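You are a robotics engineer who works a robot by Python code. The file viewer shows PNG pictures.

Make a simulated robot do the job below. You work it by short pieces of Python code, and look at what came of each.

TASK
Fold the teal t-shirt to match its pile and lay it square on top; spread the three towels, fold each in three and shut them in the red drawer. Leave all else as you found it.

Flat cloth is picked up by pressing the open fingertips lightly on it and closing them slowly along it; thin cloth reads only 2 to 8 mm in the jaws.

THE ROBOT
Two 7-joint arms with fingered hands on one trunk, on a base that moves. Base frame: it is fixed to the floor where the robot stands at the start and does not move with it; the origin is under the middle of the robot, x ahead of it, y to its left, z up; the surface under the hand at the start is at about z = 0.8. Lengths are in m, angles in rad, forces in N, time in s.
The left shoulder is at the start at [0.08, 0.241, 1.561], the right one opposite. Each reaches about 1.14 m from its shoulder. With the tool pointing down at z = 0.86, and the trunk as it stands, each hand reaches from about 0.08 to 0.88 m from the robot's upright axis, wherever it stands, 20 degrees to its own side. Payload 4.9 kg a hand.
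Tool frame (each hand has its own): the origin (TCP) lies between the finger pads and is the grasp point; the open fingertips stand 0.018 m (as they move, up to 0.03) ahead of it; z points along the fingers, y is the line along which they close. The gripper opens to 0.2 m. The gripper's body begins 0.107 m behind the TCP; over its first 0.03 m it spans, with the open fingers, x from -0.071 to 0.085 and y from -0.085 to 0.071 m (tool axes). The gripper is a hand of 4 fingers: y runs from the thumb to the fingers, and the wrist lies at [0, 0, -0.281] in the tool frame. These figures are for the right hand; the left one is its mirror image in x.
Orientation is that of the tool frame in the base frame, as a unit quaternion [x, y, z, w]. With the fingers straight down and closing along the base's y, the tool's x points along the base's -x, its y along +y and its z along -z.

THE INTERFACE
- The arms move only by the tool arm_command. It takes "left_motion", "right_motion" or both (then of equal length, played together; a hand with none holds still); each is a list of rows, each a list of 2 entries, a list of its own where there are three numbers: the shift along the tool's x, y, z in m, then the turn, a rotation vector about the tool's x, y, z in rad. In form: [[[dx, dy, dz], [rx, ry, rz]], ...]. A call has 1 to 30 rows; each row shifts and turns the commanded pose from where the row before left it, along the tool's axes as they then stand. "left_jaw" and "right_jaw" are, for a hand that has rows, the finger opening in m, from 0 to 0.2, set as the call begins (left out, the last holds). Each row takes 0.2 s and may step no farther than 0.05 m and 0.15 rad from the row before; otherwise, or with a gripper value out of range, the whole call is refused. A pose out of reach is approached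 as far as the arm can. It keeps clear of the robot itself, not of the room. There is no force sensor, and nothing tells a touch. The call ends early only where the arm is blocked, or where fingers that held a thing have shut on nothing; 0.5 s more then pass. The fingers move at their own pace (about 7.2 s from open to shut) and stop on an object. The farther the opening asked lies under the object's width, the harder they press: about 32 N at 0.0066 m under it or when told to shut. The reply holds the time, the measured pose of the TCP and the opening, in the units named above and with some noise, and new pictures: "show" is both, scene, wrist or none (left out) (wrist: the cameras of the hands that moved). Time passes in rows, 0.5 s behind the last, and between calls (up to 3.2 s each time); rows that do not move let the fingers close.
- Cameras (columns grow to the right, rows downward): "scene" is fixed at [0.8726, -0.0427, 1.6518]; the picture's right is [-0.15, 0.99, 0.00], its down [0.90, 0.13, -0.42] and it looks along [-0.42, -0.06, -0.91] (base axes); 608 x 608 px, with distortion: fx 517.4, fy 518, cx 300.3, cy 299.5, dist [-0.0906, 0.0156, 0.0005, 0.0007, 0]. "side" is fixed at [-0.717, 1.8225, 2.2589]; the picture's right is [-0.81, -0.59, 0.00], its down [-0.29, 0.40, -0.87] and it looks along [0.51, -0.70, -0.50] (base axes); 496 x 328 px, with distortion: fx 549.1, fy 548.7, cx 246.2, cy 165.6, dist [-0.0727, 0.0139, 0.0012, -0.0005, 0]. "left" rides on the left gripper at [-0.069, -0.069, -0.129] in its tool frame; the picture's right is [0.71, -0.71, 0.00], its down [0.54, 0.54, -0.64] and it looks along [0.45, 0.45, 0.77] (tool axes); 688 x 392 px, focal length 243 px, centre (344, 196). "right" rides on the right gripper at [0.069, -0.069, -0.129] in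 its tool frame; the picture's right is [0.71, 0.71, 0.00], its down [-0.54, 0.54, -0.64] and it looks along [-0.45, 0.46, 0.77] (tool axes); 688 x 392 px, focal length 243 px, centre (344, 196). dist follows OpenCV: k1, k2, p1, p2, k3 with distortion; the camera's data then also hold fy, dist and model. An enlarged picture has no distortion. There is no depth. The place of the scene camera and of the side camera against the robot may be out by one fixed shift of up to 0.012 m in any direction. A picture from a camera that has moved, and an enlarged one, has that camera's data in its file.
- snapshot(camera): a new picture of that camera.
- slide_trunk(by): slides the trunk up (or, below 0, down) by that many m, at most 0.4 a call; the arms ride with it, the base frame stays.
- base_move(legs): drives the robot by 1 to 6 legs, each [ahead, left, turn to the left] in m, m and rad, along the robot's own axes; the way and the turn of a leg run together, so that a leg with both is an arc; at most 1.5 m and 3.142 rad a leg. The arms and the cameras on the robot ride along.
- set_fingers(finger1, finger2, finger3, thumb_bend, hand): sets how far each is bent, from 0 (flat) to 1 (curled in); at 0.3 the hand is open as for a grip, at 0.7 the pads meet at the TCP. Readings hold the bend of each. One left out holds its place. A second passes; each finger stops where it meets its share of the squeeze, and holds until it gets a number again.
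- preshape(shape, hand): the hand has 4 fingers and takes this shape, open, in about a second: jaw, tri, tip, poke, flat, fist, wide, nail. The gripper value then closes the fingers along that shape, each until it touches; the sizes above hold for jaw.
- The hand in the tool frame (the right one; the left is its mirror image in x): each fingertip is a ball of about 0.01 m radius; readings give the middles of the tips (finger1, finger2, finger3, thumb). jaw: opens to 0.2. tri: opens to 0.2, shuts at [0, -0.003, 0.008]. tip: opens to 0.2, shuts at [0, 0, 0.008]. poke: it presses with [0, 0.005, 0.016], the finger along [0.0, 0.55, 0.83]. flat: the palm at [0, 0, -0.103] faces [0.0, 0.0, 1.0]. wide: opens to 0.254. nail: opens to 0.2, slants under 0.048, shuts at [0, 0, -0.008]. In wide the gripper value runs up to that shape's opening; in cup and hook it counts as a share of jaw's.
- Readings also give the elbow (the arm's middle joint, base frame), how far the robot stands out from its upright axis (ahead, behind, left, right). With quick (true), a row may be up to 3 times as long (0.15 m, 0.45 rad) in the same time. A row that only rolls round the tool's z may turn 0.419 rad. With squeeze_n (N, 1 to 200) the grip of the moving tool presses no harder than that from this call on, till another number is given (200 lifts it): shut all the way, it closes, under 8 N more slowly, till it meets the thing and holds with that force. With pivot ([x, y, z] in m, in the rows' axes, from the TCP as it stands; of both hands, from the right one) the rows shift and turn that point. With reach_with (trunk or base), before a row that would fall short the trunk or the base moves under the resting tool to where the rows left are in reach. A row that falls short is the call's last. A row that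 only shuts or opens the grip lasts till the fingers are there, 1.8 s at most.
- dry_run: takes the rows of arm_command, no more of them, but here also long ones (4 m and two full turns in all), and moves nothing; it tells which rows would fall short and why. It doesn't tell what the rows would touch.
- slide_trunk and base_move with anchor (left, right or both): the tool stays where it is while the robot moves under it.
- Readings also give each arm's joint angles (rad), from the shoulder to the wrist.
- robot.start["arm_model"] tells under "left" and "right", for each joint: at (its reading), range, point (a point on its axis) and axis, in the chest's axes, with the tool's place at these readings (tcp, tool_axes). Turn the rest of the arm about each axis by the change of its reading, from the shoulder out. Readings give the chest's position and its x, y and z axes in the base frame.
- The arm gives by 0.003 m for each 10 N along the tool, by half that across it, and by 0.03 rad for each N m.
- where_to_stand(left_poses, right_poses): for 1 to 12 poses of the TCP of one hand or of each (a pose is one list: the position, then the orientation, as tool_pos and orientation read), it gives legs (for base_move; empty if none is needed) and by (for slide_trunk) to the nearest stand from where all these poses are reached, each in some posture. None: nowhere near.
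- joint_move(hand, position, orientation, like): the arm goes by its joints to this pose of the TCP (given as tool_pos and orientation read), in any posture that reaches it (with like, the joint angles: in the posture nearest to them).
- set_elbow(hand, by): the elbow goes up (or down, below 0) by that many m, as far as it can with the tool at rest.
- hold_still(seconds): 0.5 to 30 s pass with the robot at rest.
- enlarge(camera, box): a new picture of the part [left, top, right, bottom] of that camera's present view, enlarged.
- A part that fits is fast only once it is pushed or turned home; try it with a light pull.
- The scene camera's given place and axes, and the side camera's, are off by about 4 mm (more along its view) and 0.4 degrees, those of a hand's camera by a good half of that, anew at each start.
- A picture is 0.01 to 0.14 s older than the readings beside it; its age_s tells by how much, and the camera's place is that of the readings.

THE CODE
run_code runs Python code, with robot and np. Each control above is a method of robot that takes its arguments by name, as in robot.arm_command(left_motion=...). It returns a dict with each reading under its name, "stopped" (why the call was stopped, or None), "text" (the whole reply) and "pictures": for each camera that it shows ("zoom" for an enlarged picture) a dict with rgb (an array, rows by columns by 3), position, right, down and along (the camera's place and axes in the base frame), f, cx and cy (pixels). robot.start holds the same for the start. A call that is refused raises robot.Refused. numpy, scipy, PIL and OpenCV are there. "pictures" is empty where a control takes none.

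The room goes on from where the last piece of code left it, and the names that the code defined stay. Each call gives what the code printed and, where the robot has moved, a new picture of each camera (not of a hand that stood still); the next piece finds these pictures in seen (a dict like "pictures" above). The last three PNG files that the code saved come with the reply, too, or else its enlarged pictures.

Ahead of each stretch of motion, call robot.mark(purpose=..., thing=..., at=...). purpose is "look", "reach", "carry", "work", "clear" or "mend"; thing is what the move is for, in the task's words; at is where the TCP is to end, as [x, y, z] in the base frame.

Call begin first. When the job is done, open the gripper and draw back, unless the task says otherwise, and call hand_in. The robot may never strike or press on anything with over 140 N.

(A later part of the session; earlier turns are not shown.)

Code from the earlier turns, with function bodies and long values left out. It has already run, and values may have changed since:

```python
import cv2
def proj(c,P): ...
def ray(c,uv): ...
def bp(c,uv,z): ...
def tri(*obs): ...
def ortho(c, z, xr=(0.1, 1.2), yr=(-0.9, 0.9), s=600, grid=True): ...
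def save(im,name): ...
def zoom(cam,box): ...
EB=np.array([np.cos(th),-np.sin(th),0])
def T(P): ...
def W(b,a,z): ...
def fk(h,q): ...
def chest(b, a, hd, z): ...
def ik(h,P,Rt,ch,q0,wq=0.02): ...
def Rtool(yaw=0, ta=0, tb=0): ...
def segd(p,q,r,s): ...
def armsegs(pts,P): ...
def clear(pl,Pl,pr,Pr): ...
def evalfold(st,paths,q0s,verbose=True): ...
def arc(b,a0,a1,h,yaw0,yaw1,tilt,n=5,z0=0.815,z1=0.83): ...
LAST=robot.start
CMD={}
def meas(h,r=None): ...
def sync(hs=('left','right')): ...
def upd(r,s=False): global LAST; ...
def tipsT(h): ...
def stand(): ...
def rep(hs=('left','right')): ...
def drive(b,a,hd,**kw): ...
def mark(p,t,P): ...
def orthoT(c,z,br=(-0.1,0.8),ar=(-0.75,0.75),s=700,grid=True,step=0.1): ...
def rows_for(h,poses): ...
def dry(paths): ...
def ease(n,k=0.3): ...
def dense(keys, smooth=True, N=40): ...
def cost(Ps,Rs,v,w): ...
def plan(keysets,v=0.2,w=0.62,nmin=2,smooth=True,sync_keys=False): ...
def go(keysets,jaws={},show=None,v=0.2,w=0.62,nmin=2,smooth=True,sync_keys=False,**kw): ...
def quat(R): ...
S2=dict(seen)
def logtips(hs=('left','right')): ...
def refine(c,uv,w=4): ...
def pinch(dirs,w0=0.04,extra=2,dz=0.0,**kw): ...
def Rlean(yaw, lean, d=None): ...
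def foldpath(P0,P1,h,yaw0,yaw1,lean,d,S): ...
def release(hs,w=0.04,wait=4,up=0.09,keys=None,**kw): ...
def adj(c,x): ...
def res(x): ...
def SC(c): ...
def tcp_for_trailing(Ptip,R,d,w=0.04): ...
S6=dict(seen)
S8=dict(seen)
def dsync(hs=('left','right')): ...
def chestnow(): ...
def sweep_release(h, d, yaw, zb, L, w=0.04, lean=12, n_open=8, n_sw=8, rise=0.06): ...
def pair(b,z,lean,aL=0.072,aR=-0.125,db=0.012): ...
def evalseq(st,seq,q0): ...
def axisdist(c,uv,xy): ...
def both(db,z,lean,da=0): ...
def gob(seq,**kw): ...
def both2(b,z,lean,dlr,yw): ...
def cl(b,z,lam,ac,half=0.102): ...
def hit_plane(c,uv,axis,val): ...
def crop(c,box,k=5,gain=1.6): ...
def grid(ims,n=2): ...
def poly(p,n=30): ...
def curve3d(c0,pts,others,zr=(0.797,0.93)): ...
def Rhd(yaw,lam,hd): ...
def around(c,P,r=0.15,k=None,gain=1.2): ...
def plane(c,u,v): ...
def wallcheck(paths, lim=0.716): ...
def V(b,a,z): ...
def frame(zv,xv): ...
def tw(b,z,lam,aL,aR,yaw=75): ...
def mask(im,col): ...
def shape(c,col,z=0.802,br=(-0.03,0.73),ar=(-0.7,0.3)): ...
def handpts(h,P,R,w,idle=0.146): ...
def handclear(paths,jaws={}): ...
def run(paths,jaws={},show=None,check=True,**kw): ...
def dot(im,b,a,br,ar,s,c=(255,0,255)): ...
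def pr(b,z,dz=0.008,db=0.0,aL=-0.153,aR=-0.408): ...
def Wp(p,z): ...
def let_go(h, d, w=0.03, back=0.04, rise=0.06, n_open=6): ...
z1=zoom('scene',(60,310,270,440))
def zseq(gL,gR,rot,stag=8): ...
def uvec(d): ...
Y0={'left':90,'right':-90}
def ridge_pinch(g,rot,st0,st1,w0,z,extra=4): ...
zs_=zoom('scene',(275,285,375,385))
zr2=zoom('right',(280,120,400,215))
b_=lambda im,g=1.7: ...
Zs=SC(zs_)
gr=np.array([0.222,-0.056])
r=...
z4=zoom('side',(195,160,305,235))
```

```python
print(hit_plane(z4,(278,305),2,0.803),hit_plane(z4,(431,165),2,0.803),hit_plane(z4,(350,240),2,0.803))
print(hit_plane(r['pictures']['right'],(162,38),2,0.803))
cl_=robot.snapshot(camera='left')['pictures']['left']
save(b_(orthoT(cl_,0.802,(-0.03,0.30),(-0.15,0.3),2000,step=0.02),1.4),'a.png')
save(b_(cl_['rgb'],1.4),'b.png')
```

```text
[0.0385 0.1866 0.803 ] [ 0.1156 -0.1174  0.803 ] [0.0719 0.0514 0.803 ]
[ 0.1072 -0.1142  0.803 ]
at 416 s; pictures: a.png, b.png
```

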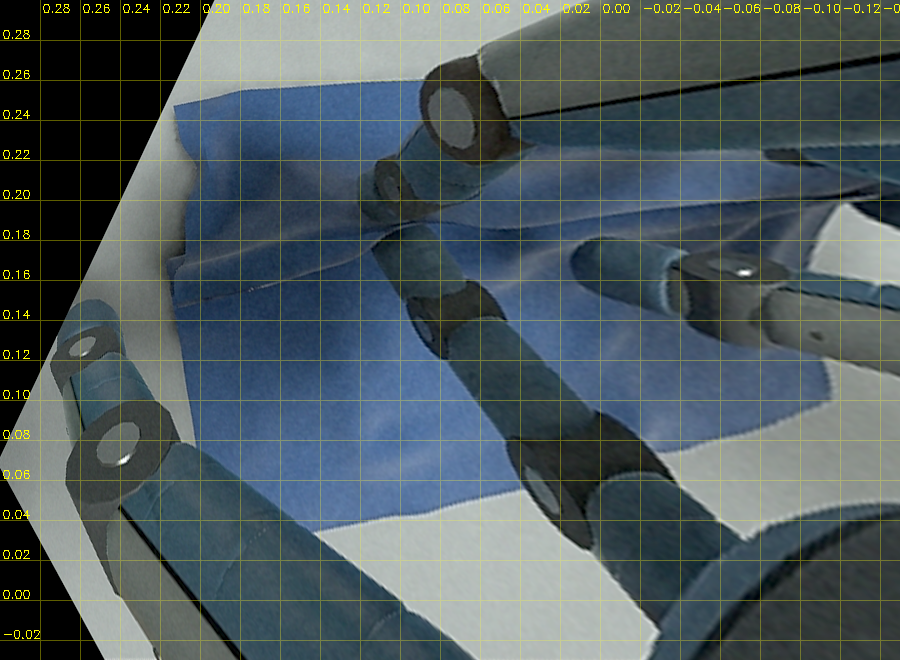

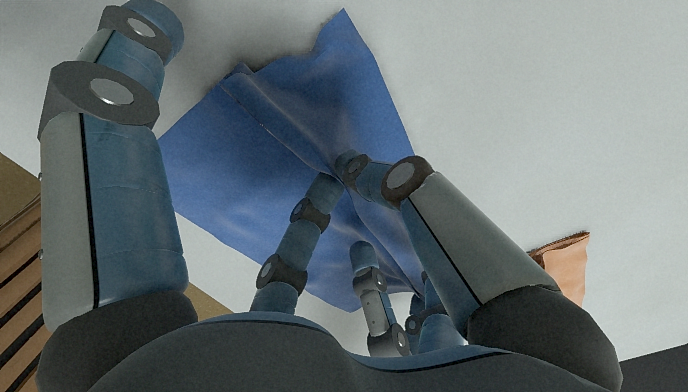

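```python
mark('work','blue towel',W(0.063,0.114,0.833))
kL=[(0.170,0.124,0.877,15,111),(0.130,0.120,0.879,24,112),(0.090,0.116,0.864,33,113),(0.063,0.114,0.833,40,114)]
kR=[(0.197,-0.064,0.864,15,110),(0.170,-0.067,0.864,24,112),(0.142,-0.069,0.853,33,113),(0.121,-0.069,0.833,40,114)]
r=go({'left':[(W(b,a,z),Rlean(y,l,(1,0))) for b,a,z,l,y in kL],'right':[(W(b,a,z),Rlean(y-180,l,(1,0))) for b,a,z,l,y in kR]},v=0.09,sync_keys=True,show='both'); rep()
save(b_(orthoT(SC(r['pictures']['scene']),0.804,(-0.05,0.3),(-0.2,0.3),2000,step=0.02),1.3),'b.png')
z1=zoom('scene',(270,220,510,370)); save(b_(z1['rgb'],1.3),'a.png')
```

```text
Traceback (most recent call last):
  File "code138", line 5, in <module>
    r=go({'left':[(W(b,a,z),Rlean(y,l,(1,0))) for b,a,z,l,y in kL],'right':[(W(b,a,z),Rlean(y-180,l,(1,0))) for b,a,z,l,y in kR]},v=0.09,sync_keys=True,show='both'); rep()
  File "code13", line 55, in go
    return run(plan(keysets,v,w,nmin,smooth,sync_keys),jaws,show,**kw)
  File "code106", line 24, in run
    if m<0.005: raise RuntimeError('hands too close %.3f'%m)
                ^^^^^^^^^^^^^^^^^^^^^^^^^^^^^^^^^^^^^^^^^^^^
RuntimeError: hands too close -0.005
at 416 s; pictures: none, as the robot has not moved
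```

```python
kL=[(0.170,0.124,0.877,15,112),(0.130,0.120,0.879,24,116),(0.090,0.116,0.864,33,119),(0.063,0.114,0.833,38,121)]
kR=[(0.197,-0.064,0.864,15,111),(0.170,-0.067,0.864,24,116),(0.142,-0.069,0.853,33,119),(0.121,-0.069,0.833,38,121)]
paths=plan({'left':[(W(b,a,z),Rlean(y,l,(1,0))) for b,a,z,l,y in kL],'right':[(W(b,a,z),Rlean(y-180,l,(1,0))) for b,a,z,l,y in kR]},v=0.09,sync_keys=True)
print(handclear(paths), handclear({h:p[-1:] for h,p in paths.items()},{'left':0.03,'right':0.03}))
r=run(paths,show='both'); rep()
save(b_(orthoT(SC(r['pictures']['scene']),0.804,(-0.05,0.3),(-0.2,0.3),2000,step=0.02),1.3),'b.png')
z1=zoom('scene',(270,220,510,370)); save(b_(z1['rgb'],1.3),'a.png')
```

```text
0.011662534065354937 0.00965746397986116
t 418.8 stand [-0.497 -0.     0.268  1.362]
left T [0.0628 0.114  0.8332] err(b,a,z) [-0.0002  0.      0.0002] rot err 0.006 w 0.0 bend [0.26, 0.7, 0.26, 0.7] q [0.36, 1.428, -2.271, 2.1, 0.637, -1.618, -0.586] el [-0.    0.37  1.27]
right T [ 0.1213 -0.0699  0.8333] err(b,a,z) [ 0.0003 -0.0009  0.0003] rot err 0.002 w 0.0 bend [0.26, 0.69, 0.26, 0.7] q [1.068, 0.941, -2.007, 2.098, 0.382, -1.054, 0.754] el [-0.22 -0.53  1.08]
at 420 s; pictures: scene, right, left, side, b.png, a.png
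```

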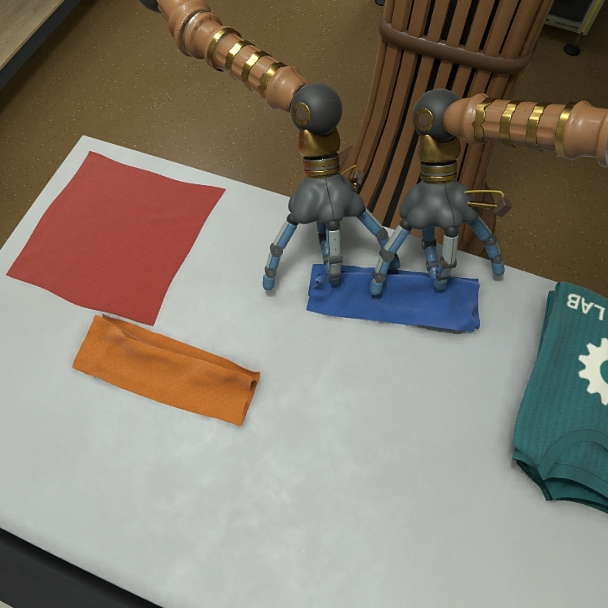

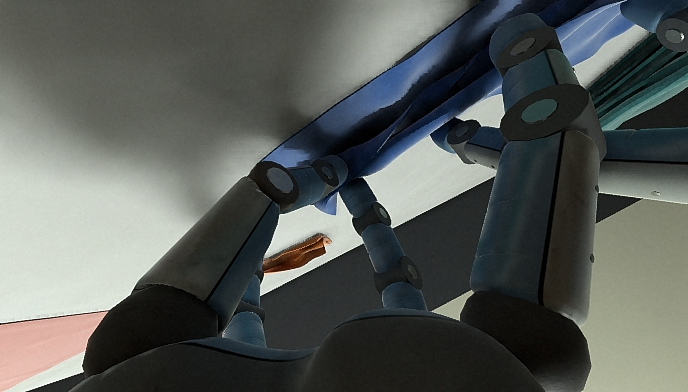

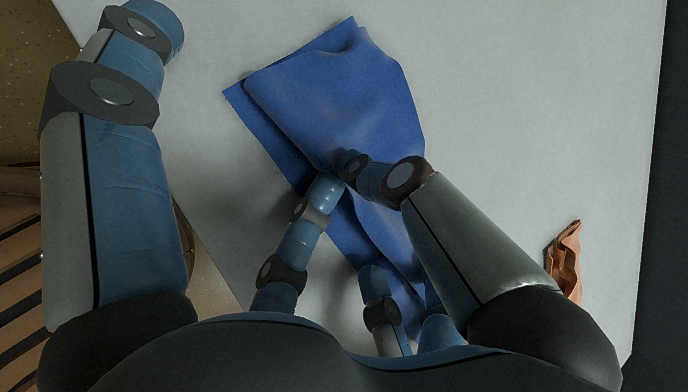

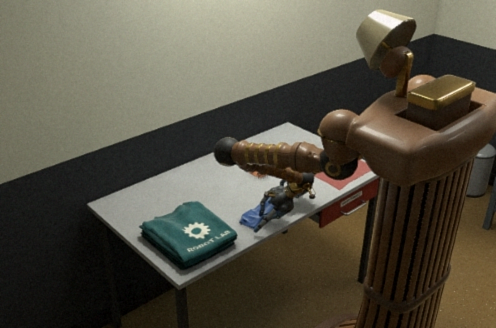

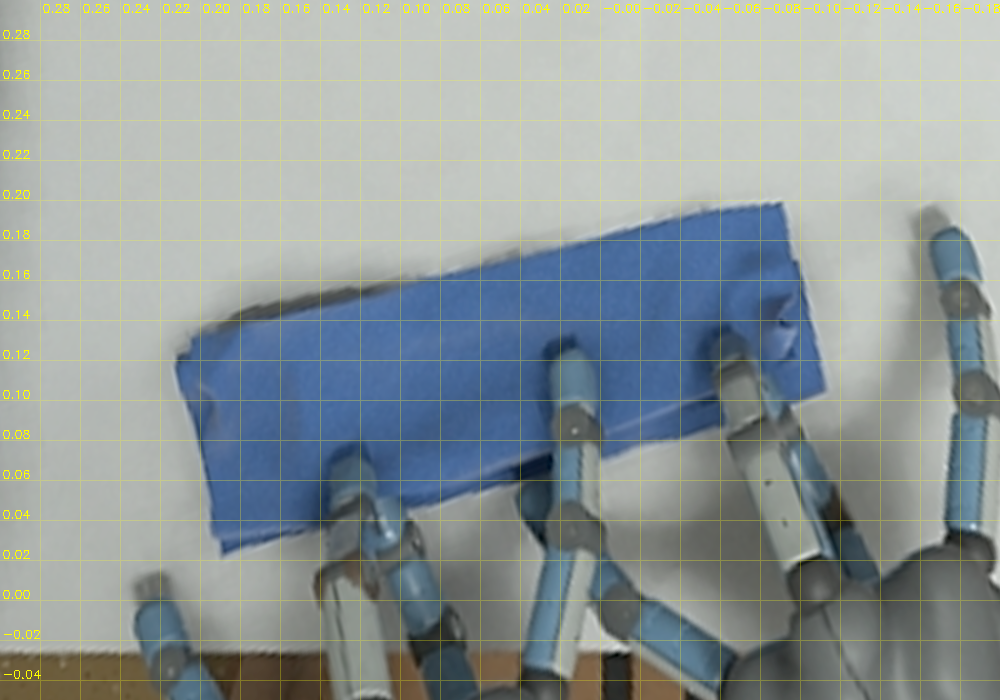

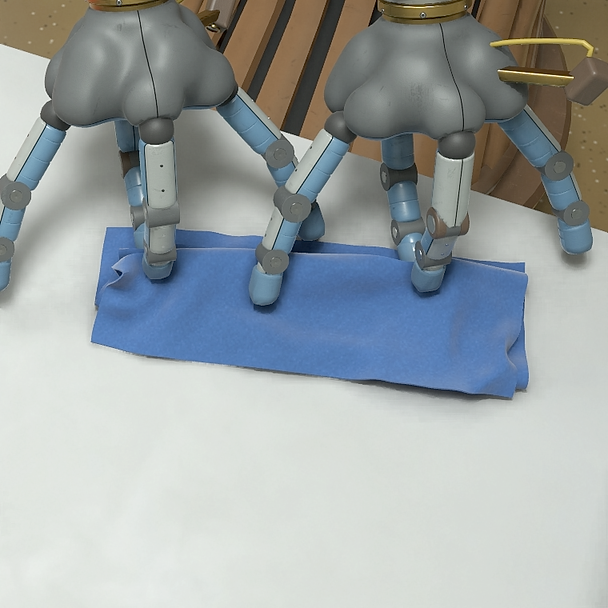

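```python
mark('clear','blue towel',W(0.035,0.10,0.90))
paths={h:let_go(h,tuple(-uvec(24))) for h in('left','right')}
r=run(paths,{'left':0.03,'right':0.03},show='both'); rep()
S31=dict(r['pictures'])
mark('reach','red towel',W(0.22,-0.37,0.865))
r=drive(-0.54,-0.44,0); dsync(); rep()
cs=SC(r['pictures']['scene'])
save(b_(orthoT(cs,0.803,(-0.1,0.5),(-0.75,0.35),1000,step=0.05),1.2),'b.png')
z1=zoom('scene',(270,220,510,370)); save(b_(z1['rgb'],1.3),'a.png')
shape(cs,'blue');
```

```text
t 422.4 stand [-0.497 -0.     0.268  1.362]
left T [0.0364 0.1042 0.9028] err(b,a,z) [-0.0002  0.0004  0.0006] rot err 0.006 w 0.0312 bend [0.0, 0.64, 0.0, 0.64] q [0.368, 1.489, -2.171, 2.246, 0.733, -1.733, -0.567] el [0.   0.37 1.3 ]
right T [ 0.095  -0.08    0.9024] err(b,a,z) [ 0.0004 -0.0008  0.0002] rot err 0.002 w 0.0302 bend [0.0, 0.64, 0.0, 0.64] q [1.1, 1.005, -1.958, 2.271, 0.449, -1.176, 0.782] el [-0.22 -0.55  1.11]
t 425.3 stand [-0.54  -0.438  0.44   1.362]
left T [-0.0035 -0.3364  0.9023] err(b,a,z) [ 0.0003  0.001  -0.0004] rot err 0.000 w 0.0312 bend [0.0, 0.64, 0.0, 0.64] q [0.368, 1.489, -2.173, 2.246, 0.731, -1.733, -0.565] el [-0.04 -0.07  1.3 ]
right T [ 0.0533 -0.5209  0.9023] err(b,a,z) [0.0005 0.001  0.0001] rot err 0.000 w 0.0302 bend [0.0, 0.64, 0.0, 0.64] q [1.1, 1.004, -1.96, 2.271, 0.447, -1.176, 0.782] el [-0.26 -0.99  1.11]
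blue area 0.0321 hull 0.0332 rect [110. 317.] ang 76.0 box [[0.12700000405311584, 0.21799999475479126], [0.20399999618530273, -0.09000000357627869], [0.09700000286102295, -0.11699999868869781], [0.019999999552965164, 0.19099999964237213]]
at 425 s; pictures: scene, right, left, side, b.png, a.png
```

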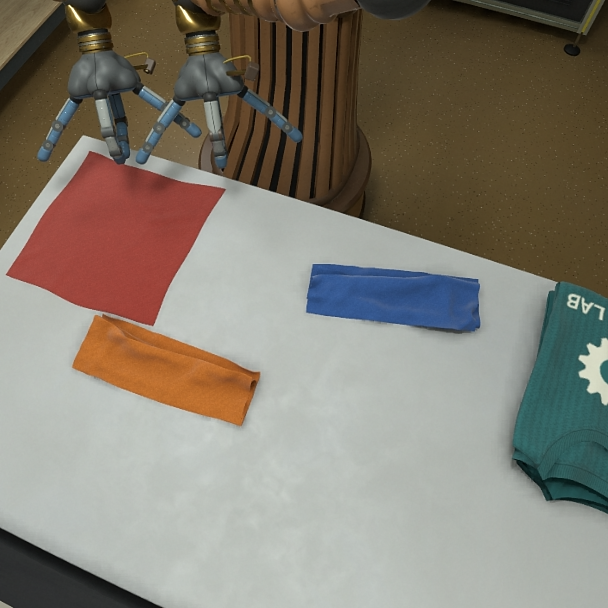

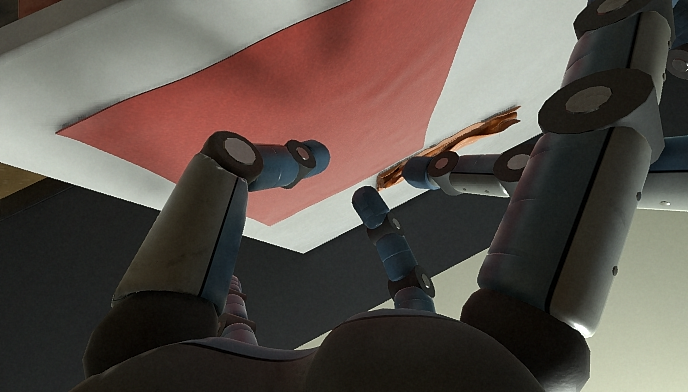

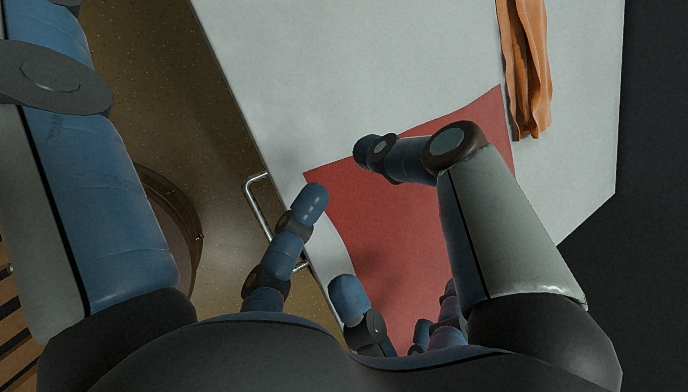

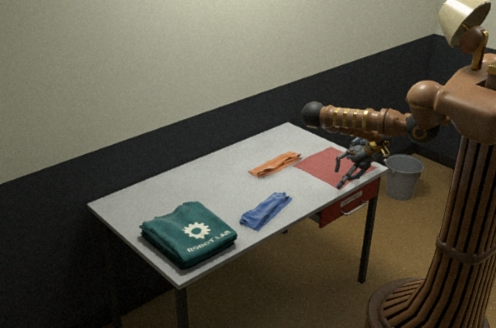

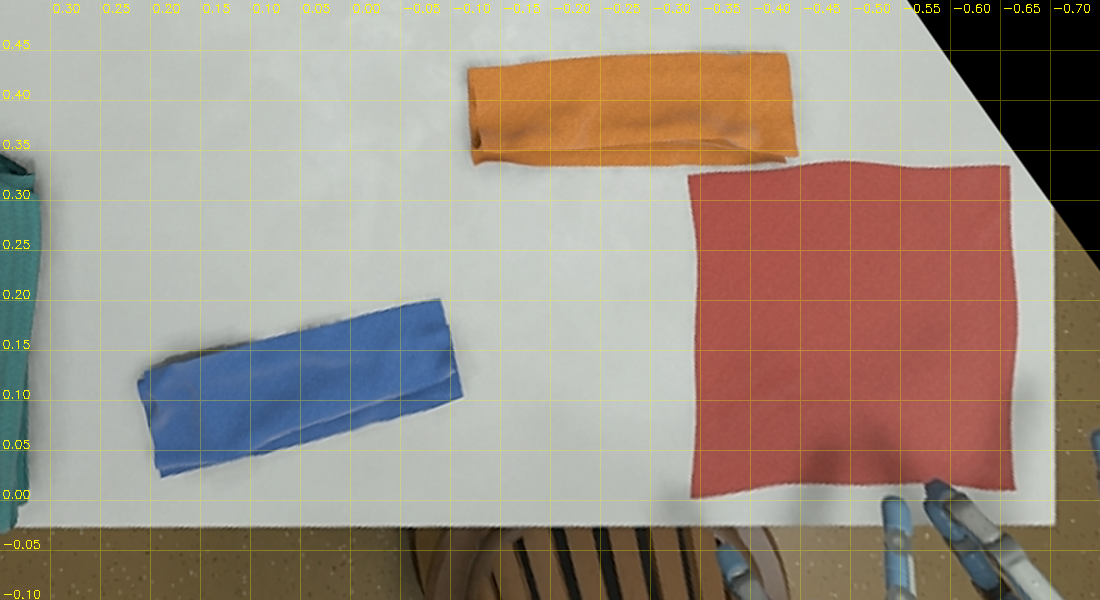

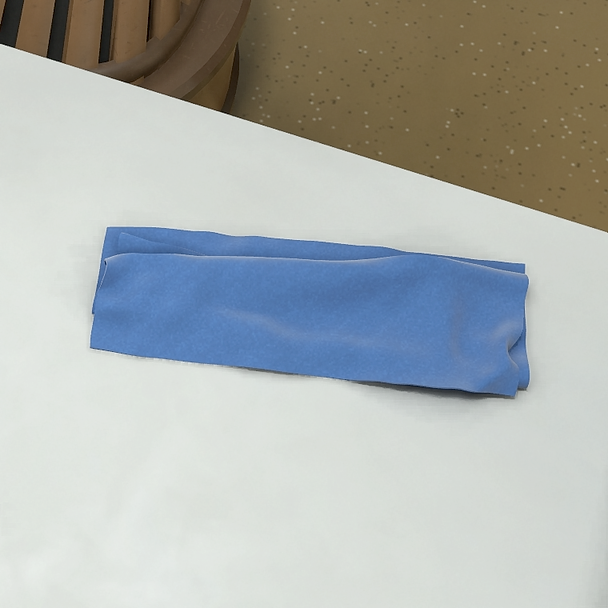

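```python
H1=zoom('left',(210,150,350,290)); H2=zoom('side',(305,170,395,232))
save(b_(H1['rgb'],1.3),'a.png'); save(b_(H2['rgb'],1.5),'b.png')
save(b_(np.vstack([S8['right']['rgb'],S2['left']['rgb'],S6['left']['rgb']]),1.4),'c.png')
print(T(np.array(H1['position'])))
```

```text
[-0.061  -0.2903  1.0468]
at 425 s; pictures: a.png, b.png, c.png
```

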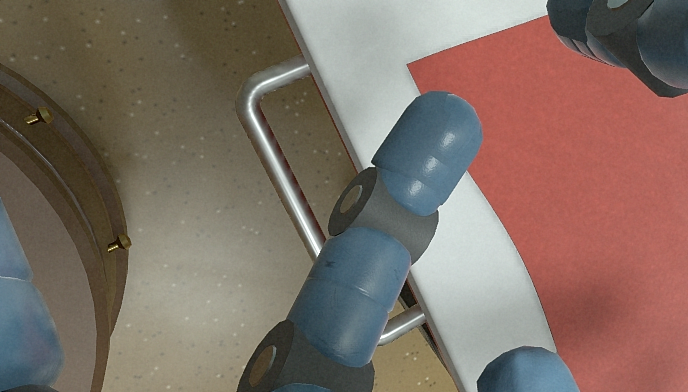

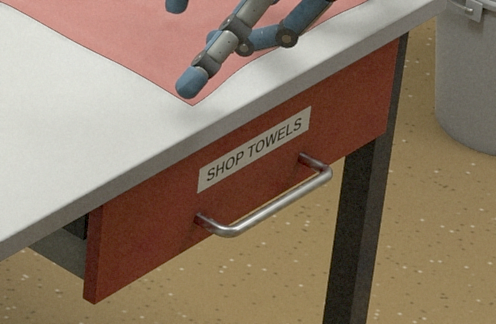

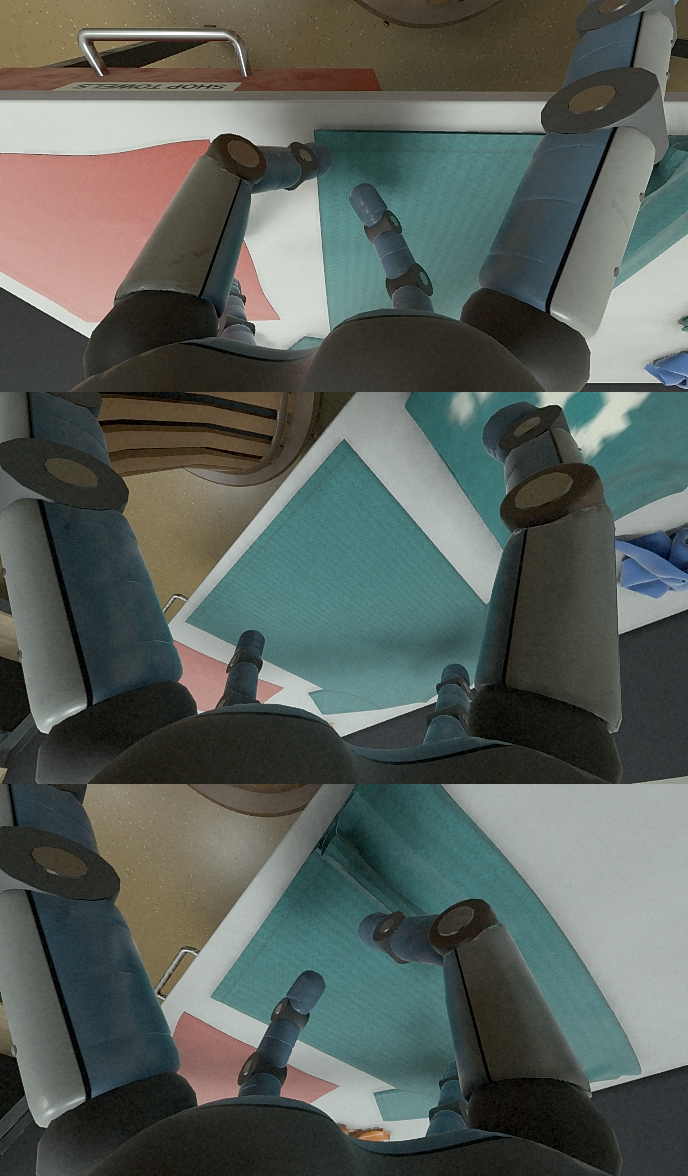

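```python
rot=1.0; st0=7; w0=0.036
g={'left':np.array([0.222,-0.372]),'right':np.array([0.227,-0.638])}
mark('reach','red towel',Wp(g['left'],0.8168))
Rv={h:Rtool(Y0[h]+rot+st0) for h in g}
r=go({h:[(Wp(g[h]-np.array([0.07,-0.01]),0.895),Rlean(Y0[h]+rot+st0+6,10,(1,0))),(Wp(g[h],0.85),Rv[h]),(Wp(g[h],0.8168),Rv[h])] for h in g},jaws={'left':w0,'right':w0},v=0.14,squeeze_n=10); rep()
r=ridge_pinch(g,rot,st0,11,w0,0.8168); rep()
mark('work','red towel',W(0.02,-0.372,0.833))
P0={h:T(CMD[h][0])[:2] for h in g}; nn=uvec(rot)
r=go({h:[(Wp(P0[h]-nn*0.004,0.838),Rlean(Y0[h]+rot+10,2,(1,0))),(Wp(P0[h]-nn*0.022,0.863),Rlean(Y0[h]+rot+9,8,(1,0)))] for h in g},v=0.1,show='both'); rep()
save(orthoT(SC(r['pictures']['scene']),0.802,(-0.05,0.45),(-0.75,-0.2),1500,step=0.05),'b.png')
z4=zoom('side',(285,135,395,210)); save(z4['rgb'],'a.png')
```

```text
t 428.4 stand [-0.54  -0.438  0.44   1.362]
left T [ 0.2217 -0.3731  0.8189] err(b,a,z) [-0.0003 -0.0011  0.0021] rot err 0.003 w 0.0372 bend [0.0, 0.64, 0.0, 0.62] q [0.34, 1.393, -1.941, 1.248, 1.504, -1.162, -2.049] el [-0.04 -0.09  1.27]
right T [ 0.2271 -0.6378  0.819 ] err(b,a,z) [0.0001 0.0002 0.0022] rot err 0.003 w 0.0364 bend [0.0, 0.63, 0.0, 0.63] q [0.614, 1.138, -1.593, 1.309, 1.155, -1.44, 0.588] el [-0.11 -0.88  1.17]
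hand clearance 0.012
t 430.9 stand [-0.54  -0.438  0.44   1.362]
left T [ 0.2068 -0.374   0.8204] err(b,a,z) [ 0.0017 -0.0004  0.0036] rot err 0.005 w 0.0 bend [0.18, 0.69, 0.18, 0.7] q [0.361, 1.405, -1.958, 1.311, 1.492, -1.15, -1.932] el [-0.04 -0.08  1.27]
right T [ 0.2125 -0.6394  0.8217] err(b,a,z) [0.0024 0.0002 0.0049] rot err 0.009 w 0.0 bend [0.17, 0.69, 0.18, 0.7] q [0.656, 1.133, -1.613, 1.379, 1.143, -1.442, 0.555] el [-0.12 -0.89  1.17]
t 432.3 stand [-0.54  -0.438  0.44   1.361]
left T [ 0.1831 -0.3748  0.8626] err(b,a,z) [ 0.     -0.0008 -0.0004] rot err 0.002 w 0.0 bend [0.26, 0.69, 0.26, 0.7] q [0.424, 1.51, -1.997, 1.581, 1.34, -1.119, -1.716] el [-0.04 -0.05  1.32]
right T [ 0.1884 -0.6405  0.8628] err(b,a,z) [ 0.0004 -0.0005 -0.0002] rot err 0.004 w 0.0 bend [0.26, 0.69, 0.26, 0.7] q [0.794, 1.141, -1.635, 1.653, 1.042, -1.436, 0.716] el [-0.15 -0.94  1.17]
at 433 s; pictures: scene, right, left, side, b.png, a.png
```

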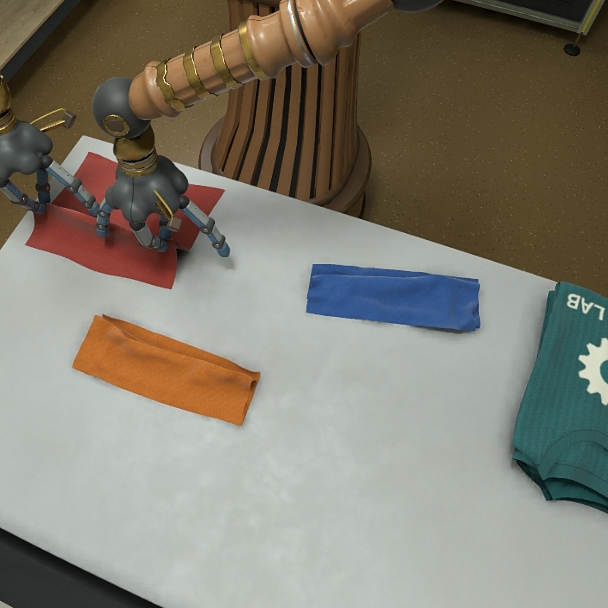

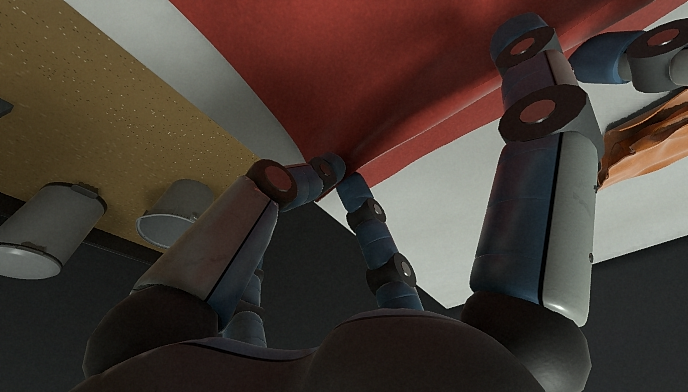

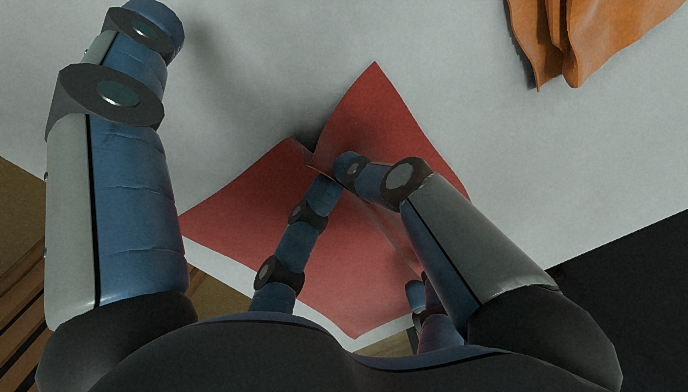

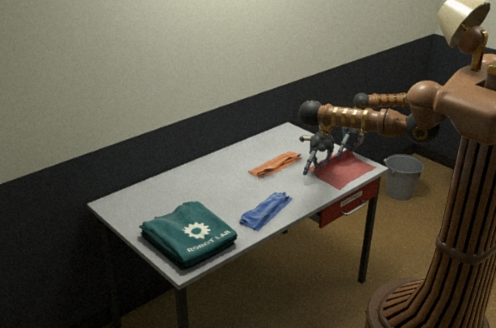

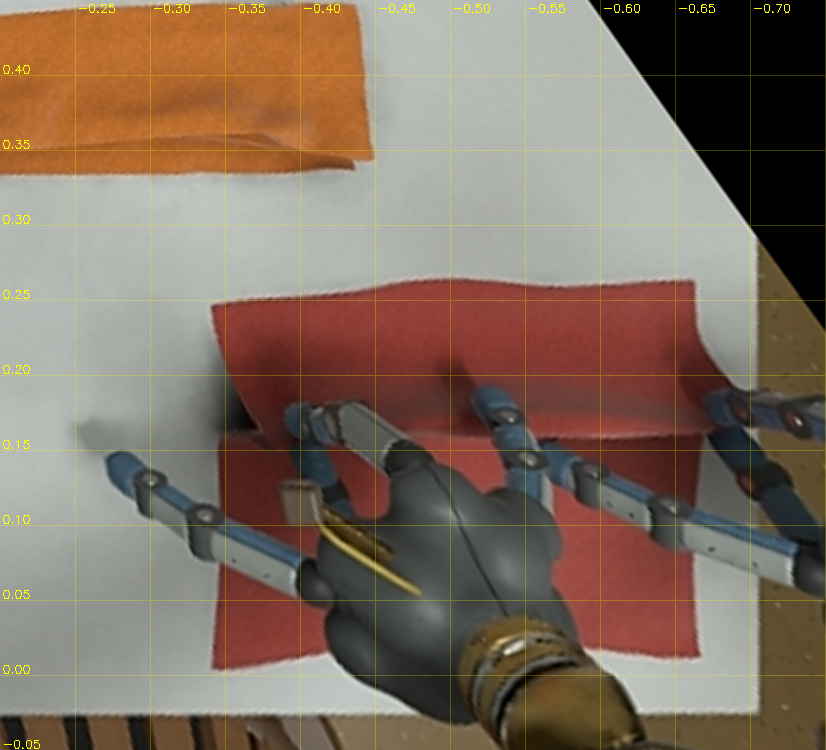

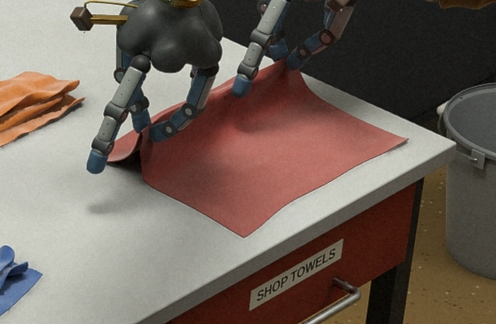

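```python
mark('work','red towel',W(0.018,-0.372,0.833))
K=[(0.148,0.885,15),(0.105,0.891,24),(0.055,0.871,33),(0.018,0.833,38)]
paths=plan({'left':[(W(b,-0.372,z),Rlean(100,l,(1,0))) for b,z,l in K],'right':[(W(b+0.005,-0.639,z),Rlean(-80,l,(1,0))) for b,z,l in K]},v=0.1,sync_keys=True)
r=run(paths,show='both'); rep()
save(b_(orthoT(SC(r['pictures']['scene']),0.804,(-0.08,0.22),(-0.75,-0.25),2000,step=0.02),1.2),'b.png')
zl=zoom('left',(200,40,480,330)); save(b_(zl['rgb'],1.2),'a.png')
```

```text
t 435.9 stand [-0.54  -0.438  0.44   1.362]
left T [ 0.0178 -0.373   0.8323] err(b,a,z) [-0.0002 -0.001  -0.0007] rot err 0.005 w 0.0 bend [0.26, 0.69, 0.26, 0.7] q [0.394, 1.405, -2.292, 2.159, 0.433, -1.518, -0.846] el [-0.05 -0.06  1.26]
right T [ 0.0232 -0.6396  0.8329] err(b,a,z) [ 0.0002 -0.0006 -0.0001] rot err 0.005 w 0.0 bend [0.26, 0.68, 0.26, 0.7] q [1.389, 0.967, -2.203, 2.276, 0.171, -1.182, 1.03] el [-0.36 -1.02  1.09]
at 436 s; pictures: scene, right, left, side, b.png, a.png
```

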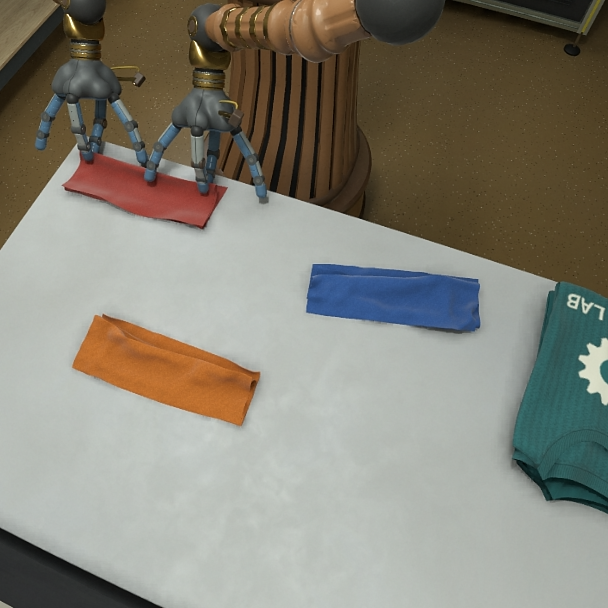

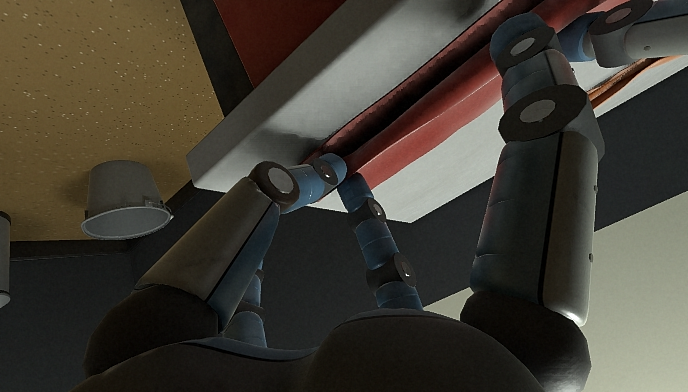

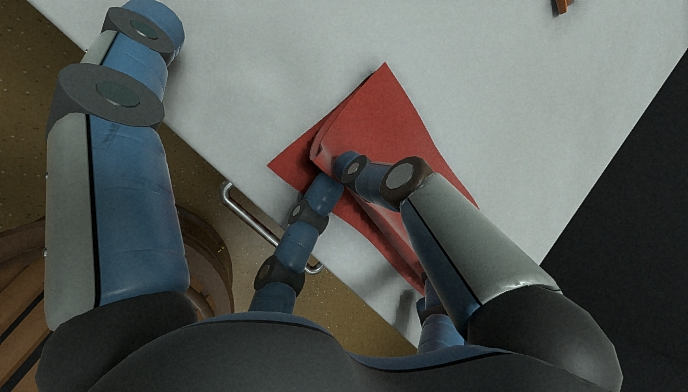

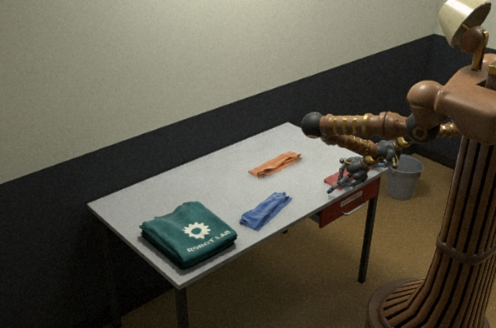

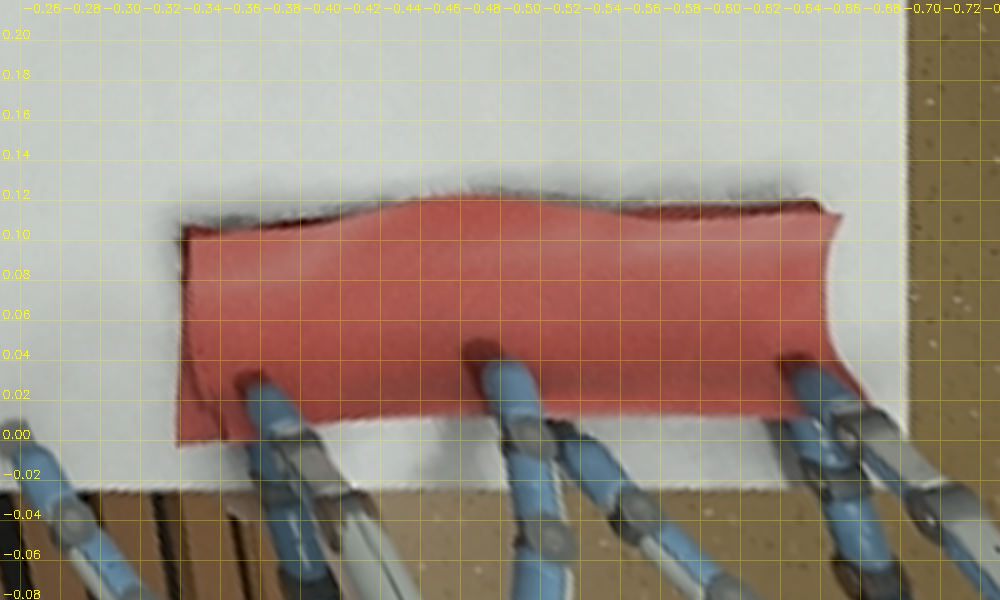

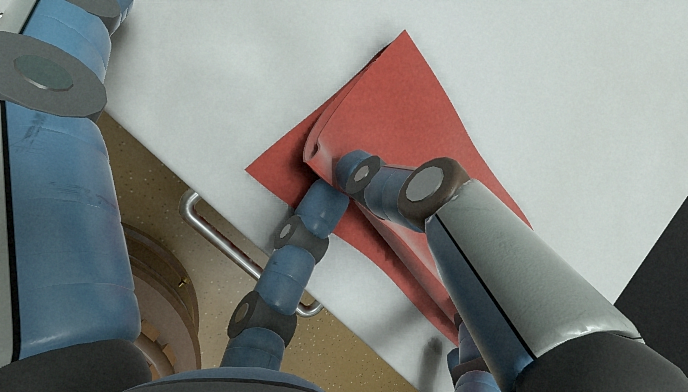

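```python
def bzray(c,uv):
    d=ray(c,uv); o=T(np.asarray(c['position'])); return np.array([o[0],o[2]]),np.array([d@EB,d[2]])
def bzfit(obs):
    A=np.zeros((2,2));b=np.zeros(2); rs=[]
    for c,uv in obs:
        o,d=bzray(c,uv); d=d/np.linalg.norm(d); M=np.eye(2)-np.outer(d,d); A+=M; b+=M@o; rs.append((o,M))
    p=np.linalg.solve(A,b); return p,[round(float(np.linalg.norm(M@(p-o))),4) for o,M in rs]
H3=zl; c8=S8['right']
obs=[(H1,(262,140)),(H1,(318,250)),(H3,(200,222)),(H3,(258,273)),(c8,(110,34)),(c8,(215,35)),(H2,(250,221)),(H2,(310,186))]
p,e=bzfit(obs); print(p,e); p2_,e=bzfit(obs[:6]); print(p2_,e)
for c,uv in [(H1,(280,75)),(H1,(400,325)),(H3,(192,195)),(H3,(317,308)),(c8,(90,50)),(c8,(242,55)),(c8,(103,73)),(c8,(245,74)),(H2,(199,218)),(H2,(301,157))]:
    print(uv,hit_plane(c,uv,2,p[1]).round(4))
print('front')
for b0 in(-0.02,-0.028):
  for c,uv in [(H2,(95,304)),(H2,(83,296)),(H2,(102,207)),(H2,(386,135)),(H2,(398,38)),(c8,(376,68)),(c8,(381,90))]:
    print(b0,uv,hit_plane(c,uv,0,b0).round(4))
zr=zoom('right',(170,0,400,200)); save(b_(zr['rgb'],1.5),'a.png'); save(b_(crop(c8['rgb'],(0,0,420,130)) if False else cv2.resize(c8['rgb'][0:130,0:420],None,fx=3,fy=3,interpolation=cv2.INTER_CUBIC),1.3),'b.png')
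```

```text
[-0.0573  0.6953] [0.0034, 0.0037, 0.0017, 0.0003, 0.0025, 0.0031, 0.0001, 0.0007]
[-0.0572  0.7016] [0.0035, 0.0038, 0.0024, 0.001, 0.0016, 0.0022]
(280, 75) [-0.0394 -0.3386  0.6953]
(400, 325) [-0.0404 -0.4933  0.6953]
(192, 195) [-0.044  -0.3375  0.6953]
(317, 308) [-0.0465 -0.4927  0.6953]
(90, 50) [-0.0414 -0.4888  0.6953]
(242, 55) [-0.0373 -0.338   0.6953]
(103, 73) [-0.0203 -0.4892  0.6953]
(245, 74) [-0.0196 -0.3396  0.6953]
(199, 218) [-0.0213 -0.3297  0.6953]
(301, 157) [-0.0204 -0.4875  0.6953]
front
-0.02 (95, 304) [-0.02   -0.1847  0.6641]
-0.02 (83, 296) [-0.02   -0.1661  0.6824]
-0.02 (102, 207) [-0.02   -0.1831  0.7746]
-0.02 (386, 135) [-0.02   -0.6341  0.6576]
-0.02 (398, 38) [-0.02   -0.6309  0.7754]
-0.02 (376, 68) [-0.02   -0.1984  0.6696]
-0.02 (381, 90) [-0.02   -0.2021  0.7504]
-0.028 (95, 304) [-0.028  -0.1747  0.6734]
-0.028 (83, 296) [-0.028  -0.1562  0.6916]
-0.028 (102, 207) [-0.028  -0.1731  0.7833]
-0.028 (386, 135) [-0.028  -0.6215  0.667 ]
-0.028 (398, 38) [-0.028  -0.6183  0.784 ]
-0.028 (376, 68) [-0.028  -0.2027  0.7063]
-0.028 (381, 90) [-0.028  -0.206   0.7774]
at 436 s; pictures: a.png, b.png
```

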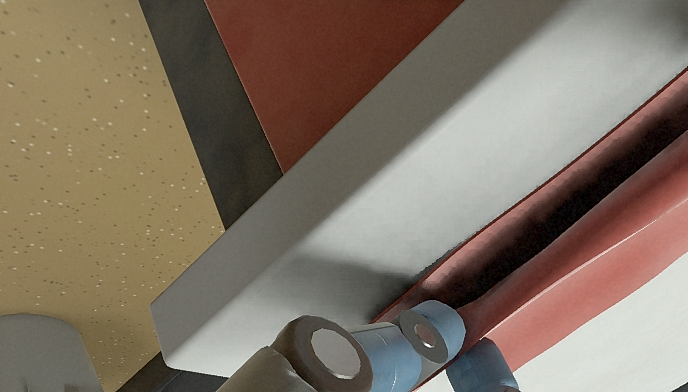

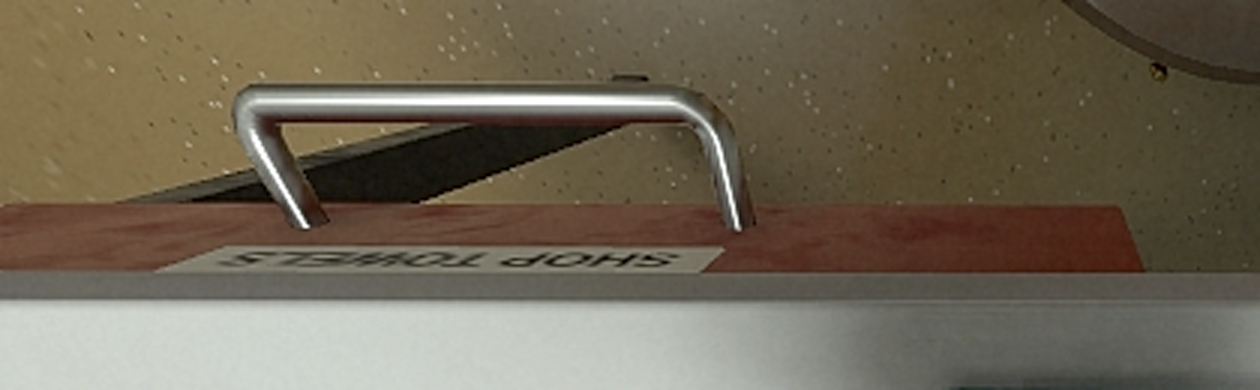

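```python
q0={h:np.array(LAST[h+'_joint angles']) for h in('left','right')}
print({k:v for k,v in LAST.items() if 'stand' in k or 'out' in k})
Lw=(W(0.0,-0.13,0.90),Rlean(100,38,(1,0)))
def pullseq(a=-0.43,l0=70,l1=60,D=0.32):
    s=[(W(-0.02,-0.40,0.90),Rlean(-82,40,(1,0))),(W(-0.10,a,0.80),Rlean(-88,58,(1,0))),(W(-0.10,a,0.715),Rlean(-90,l0,(1,0))),(W(-0.05,a,0.70),Rlean(-90,l0,(1,0)))]
    for f in (0.33,0.66,1): s.append((W(-0.05-D*f,a,0.70),Rlean(-90,l0+(l1-l0)*f,(1,0))))
    return [{'left':Lw,'right':p} for p in s]
for st in [(-0.56,-0.18,0,1.362),(-0.66,-0.2,0,1.362)]:
    print(st); evalseq(st,pullseq(),q0)
```

```text
{"left joints allow a turn about the tool's z of": [2.443, -5.236], "right joints allow a turn about the tool's z of": [2.443, -5.061], 'stands out': [0.6, 0.3, 0.46, 0.67]}
(-0.56, -0.18, 0, 1.362)
0 clr 0.264 l e0.000 q[ 0.39  1.48 -2.18  2.24  0.56 -1.57 -0.88] el[-0.06  0.2   1.3 ] r e0.000 q[ 1.46  1.02 -2.18  2.44  0.19 -1.27  1.05] el[-0.4  -0.79  1.11]
1 clr 0.331 l e0.000 q[ 0.39  1.48 -2.18  2.24  0.56 -1.57 -0.88] el[-0.06  0.2   1.3 ] r e0.046 q[ 1.71  1.   -2.56  2.31 -0.35 -0.99  1.28] el[-0.51 -0.78  1.09]
2 clr 0.366 l e0.000 q[ 0.39  1.48 -2.18  2.24  0.56 -1.57 -0.88] el[-0.06  0.2   1.3 ] r e0.098 q[ 1.79  0.85 -2.56  2.   -0.6  -0.68  1.4 ] el[-0.53 -0.73  1.04]
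3 clr 0.358 l e0.000 q[ 0.39  1.48 -2.18  2.24  0.56 -1.57 -0.88] el[-0.06  0.2   1.3 ] r e0.070 q[ 1.65  0.79 -2.56  1.85 -0.83 -0.79  1.66] el[-0.48 -0.72  1.02]
4 clr 0.392 l e0.000 q[ 0.39  1.48 -2.18  2.24  0.56 -1.57 -0.88] el[-0.06  0.2   1.3 ] r e0.119 q[ 1.86  0.91 -2.56  2.07 -0.3  -0.65  1.15] el[-0.55 -0.75  1.06]
5 clr 0.395 l e0.000 q[ 0.39  1.48 -2.18  2.24  0.56 -1.57 -0.88] el[-0.06  0.2   1.3 ] r e0.160 q[ 1.86  1.05 -2.56  2.26  0.04 -0.81  0.98] el[-0.56 -0.78  1.11]
6 clr 0.391 l e0.000 q[ 0.39  1.48 -2.18  2.24  0.56 -1.57 -0.88] el[-0.06  0.2   1.3 ] r e0.202 q[ 1.86  1.17 -2.56  2.41  0.27 -0.97  0.93] el[-0.57 -0.81  1.16]
(-0.66, -0.2, 0, 1.362)
0 clr 0.264 l e0.000 q[ 0.44  1.55 -2.16  2.05  0.61 -1.36 -1.03] el[-0.16  0.2   1.33] r e0.000 q[ 1.23  1.   -1.96  2.22  0.32 -1.25  1.02] el[-0.42 -0.78  1.11]
1 clr 0.331 l e0.000 q[ 0.44  1.55 -2.16  2.05  0.61 -1.36 -1.03] el[-0.16  0.2   1.33] r e0.000 q[ 1.57  0.91 -2.51  2.16 -0.53 -1.    1.43] el[-0.56 -0.77  1.06]
2 clr 0.366 l e0.000 q[ 0.44  1.55 -2.16  2.05  0.61 -1.36 -1.03] el[-0.16  0.2   1.33] r e0.030 q[ 1.51  0.77 -2.56  1.82 -0.92 -0.93  1.78] el[-0.54 -0.73  1.02]
3 clr 0.363 l e0.000 q[ 0.44  1.55 -2.16  2.05  0.61 -1.36 -1.03] el[-0.16  0.2   1.33] r e0.000 q[ 1.48  0.73 -2.52  1.71 -1.02 -0.89  1.88] el[-0.53 -0.71  1.01]
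4 clr 0.392 l e0.000 q[ 0.44  1.55 -2.16  2.05  0.61 -1.36 -1.03] el[-0.16  0.2   1.33] r e0.064 q[ 1.47  0.81 -2.56  1.9  -0.7  -1.01  1.66] el[-0.53 -0.74  1.03]
5 clr 0.338 l e0.000 q[ 0.44  1.55 -2.16  2.05  0.61 -1.36 -1.03] el[-0.16  0.2   1.33] r e0.109 q[ 0.99  0.88 -2.56  2.06 -0.36 -1.64  1.84] el[-0.38 -0.7   1.05]
6 clr 0.336 l e0.000 q[ 0.44  1.55 -2.16  2.05  0.61 -1.36 -1.03] el[-0.16  0.2   1.33] r e0.140 q[ 0.41  0.9  -2.56  2.07  0.07 -2.    2.34] el[-0.27 -0.55  1.06]
at 436 s; pictures: none, as the robot has not moved
```

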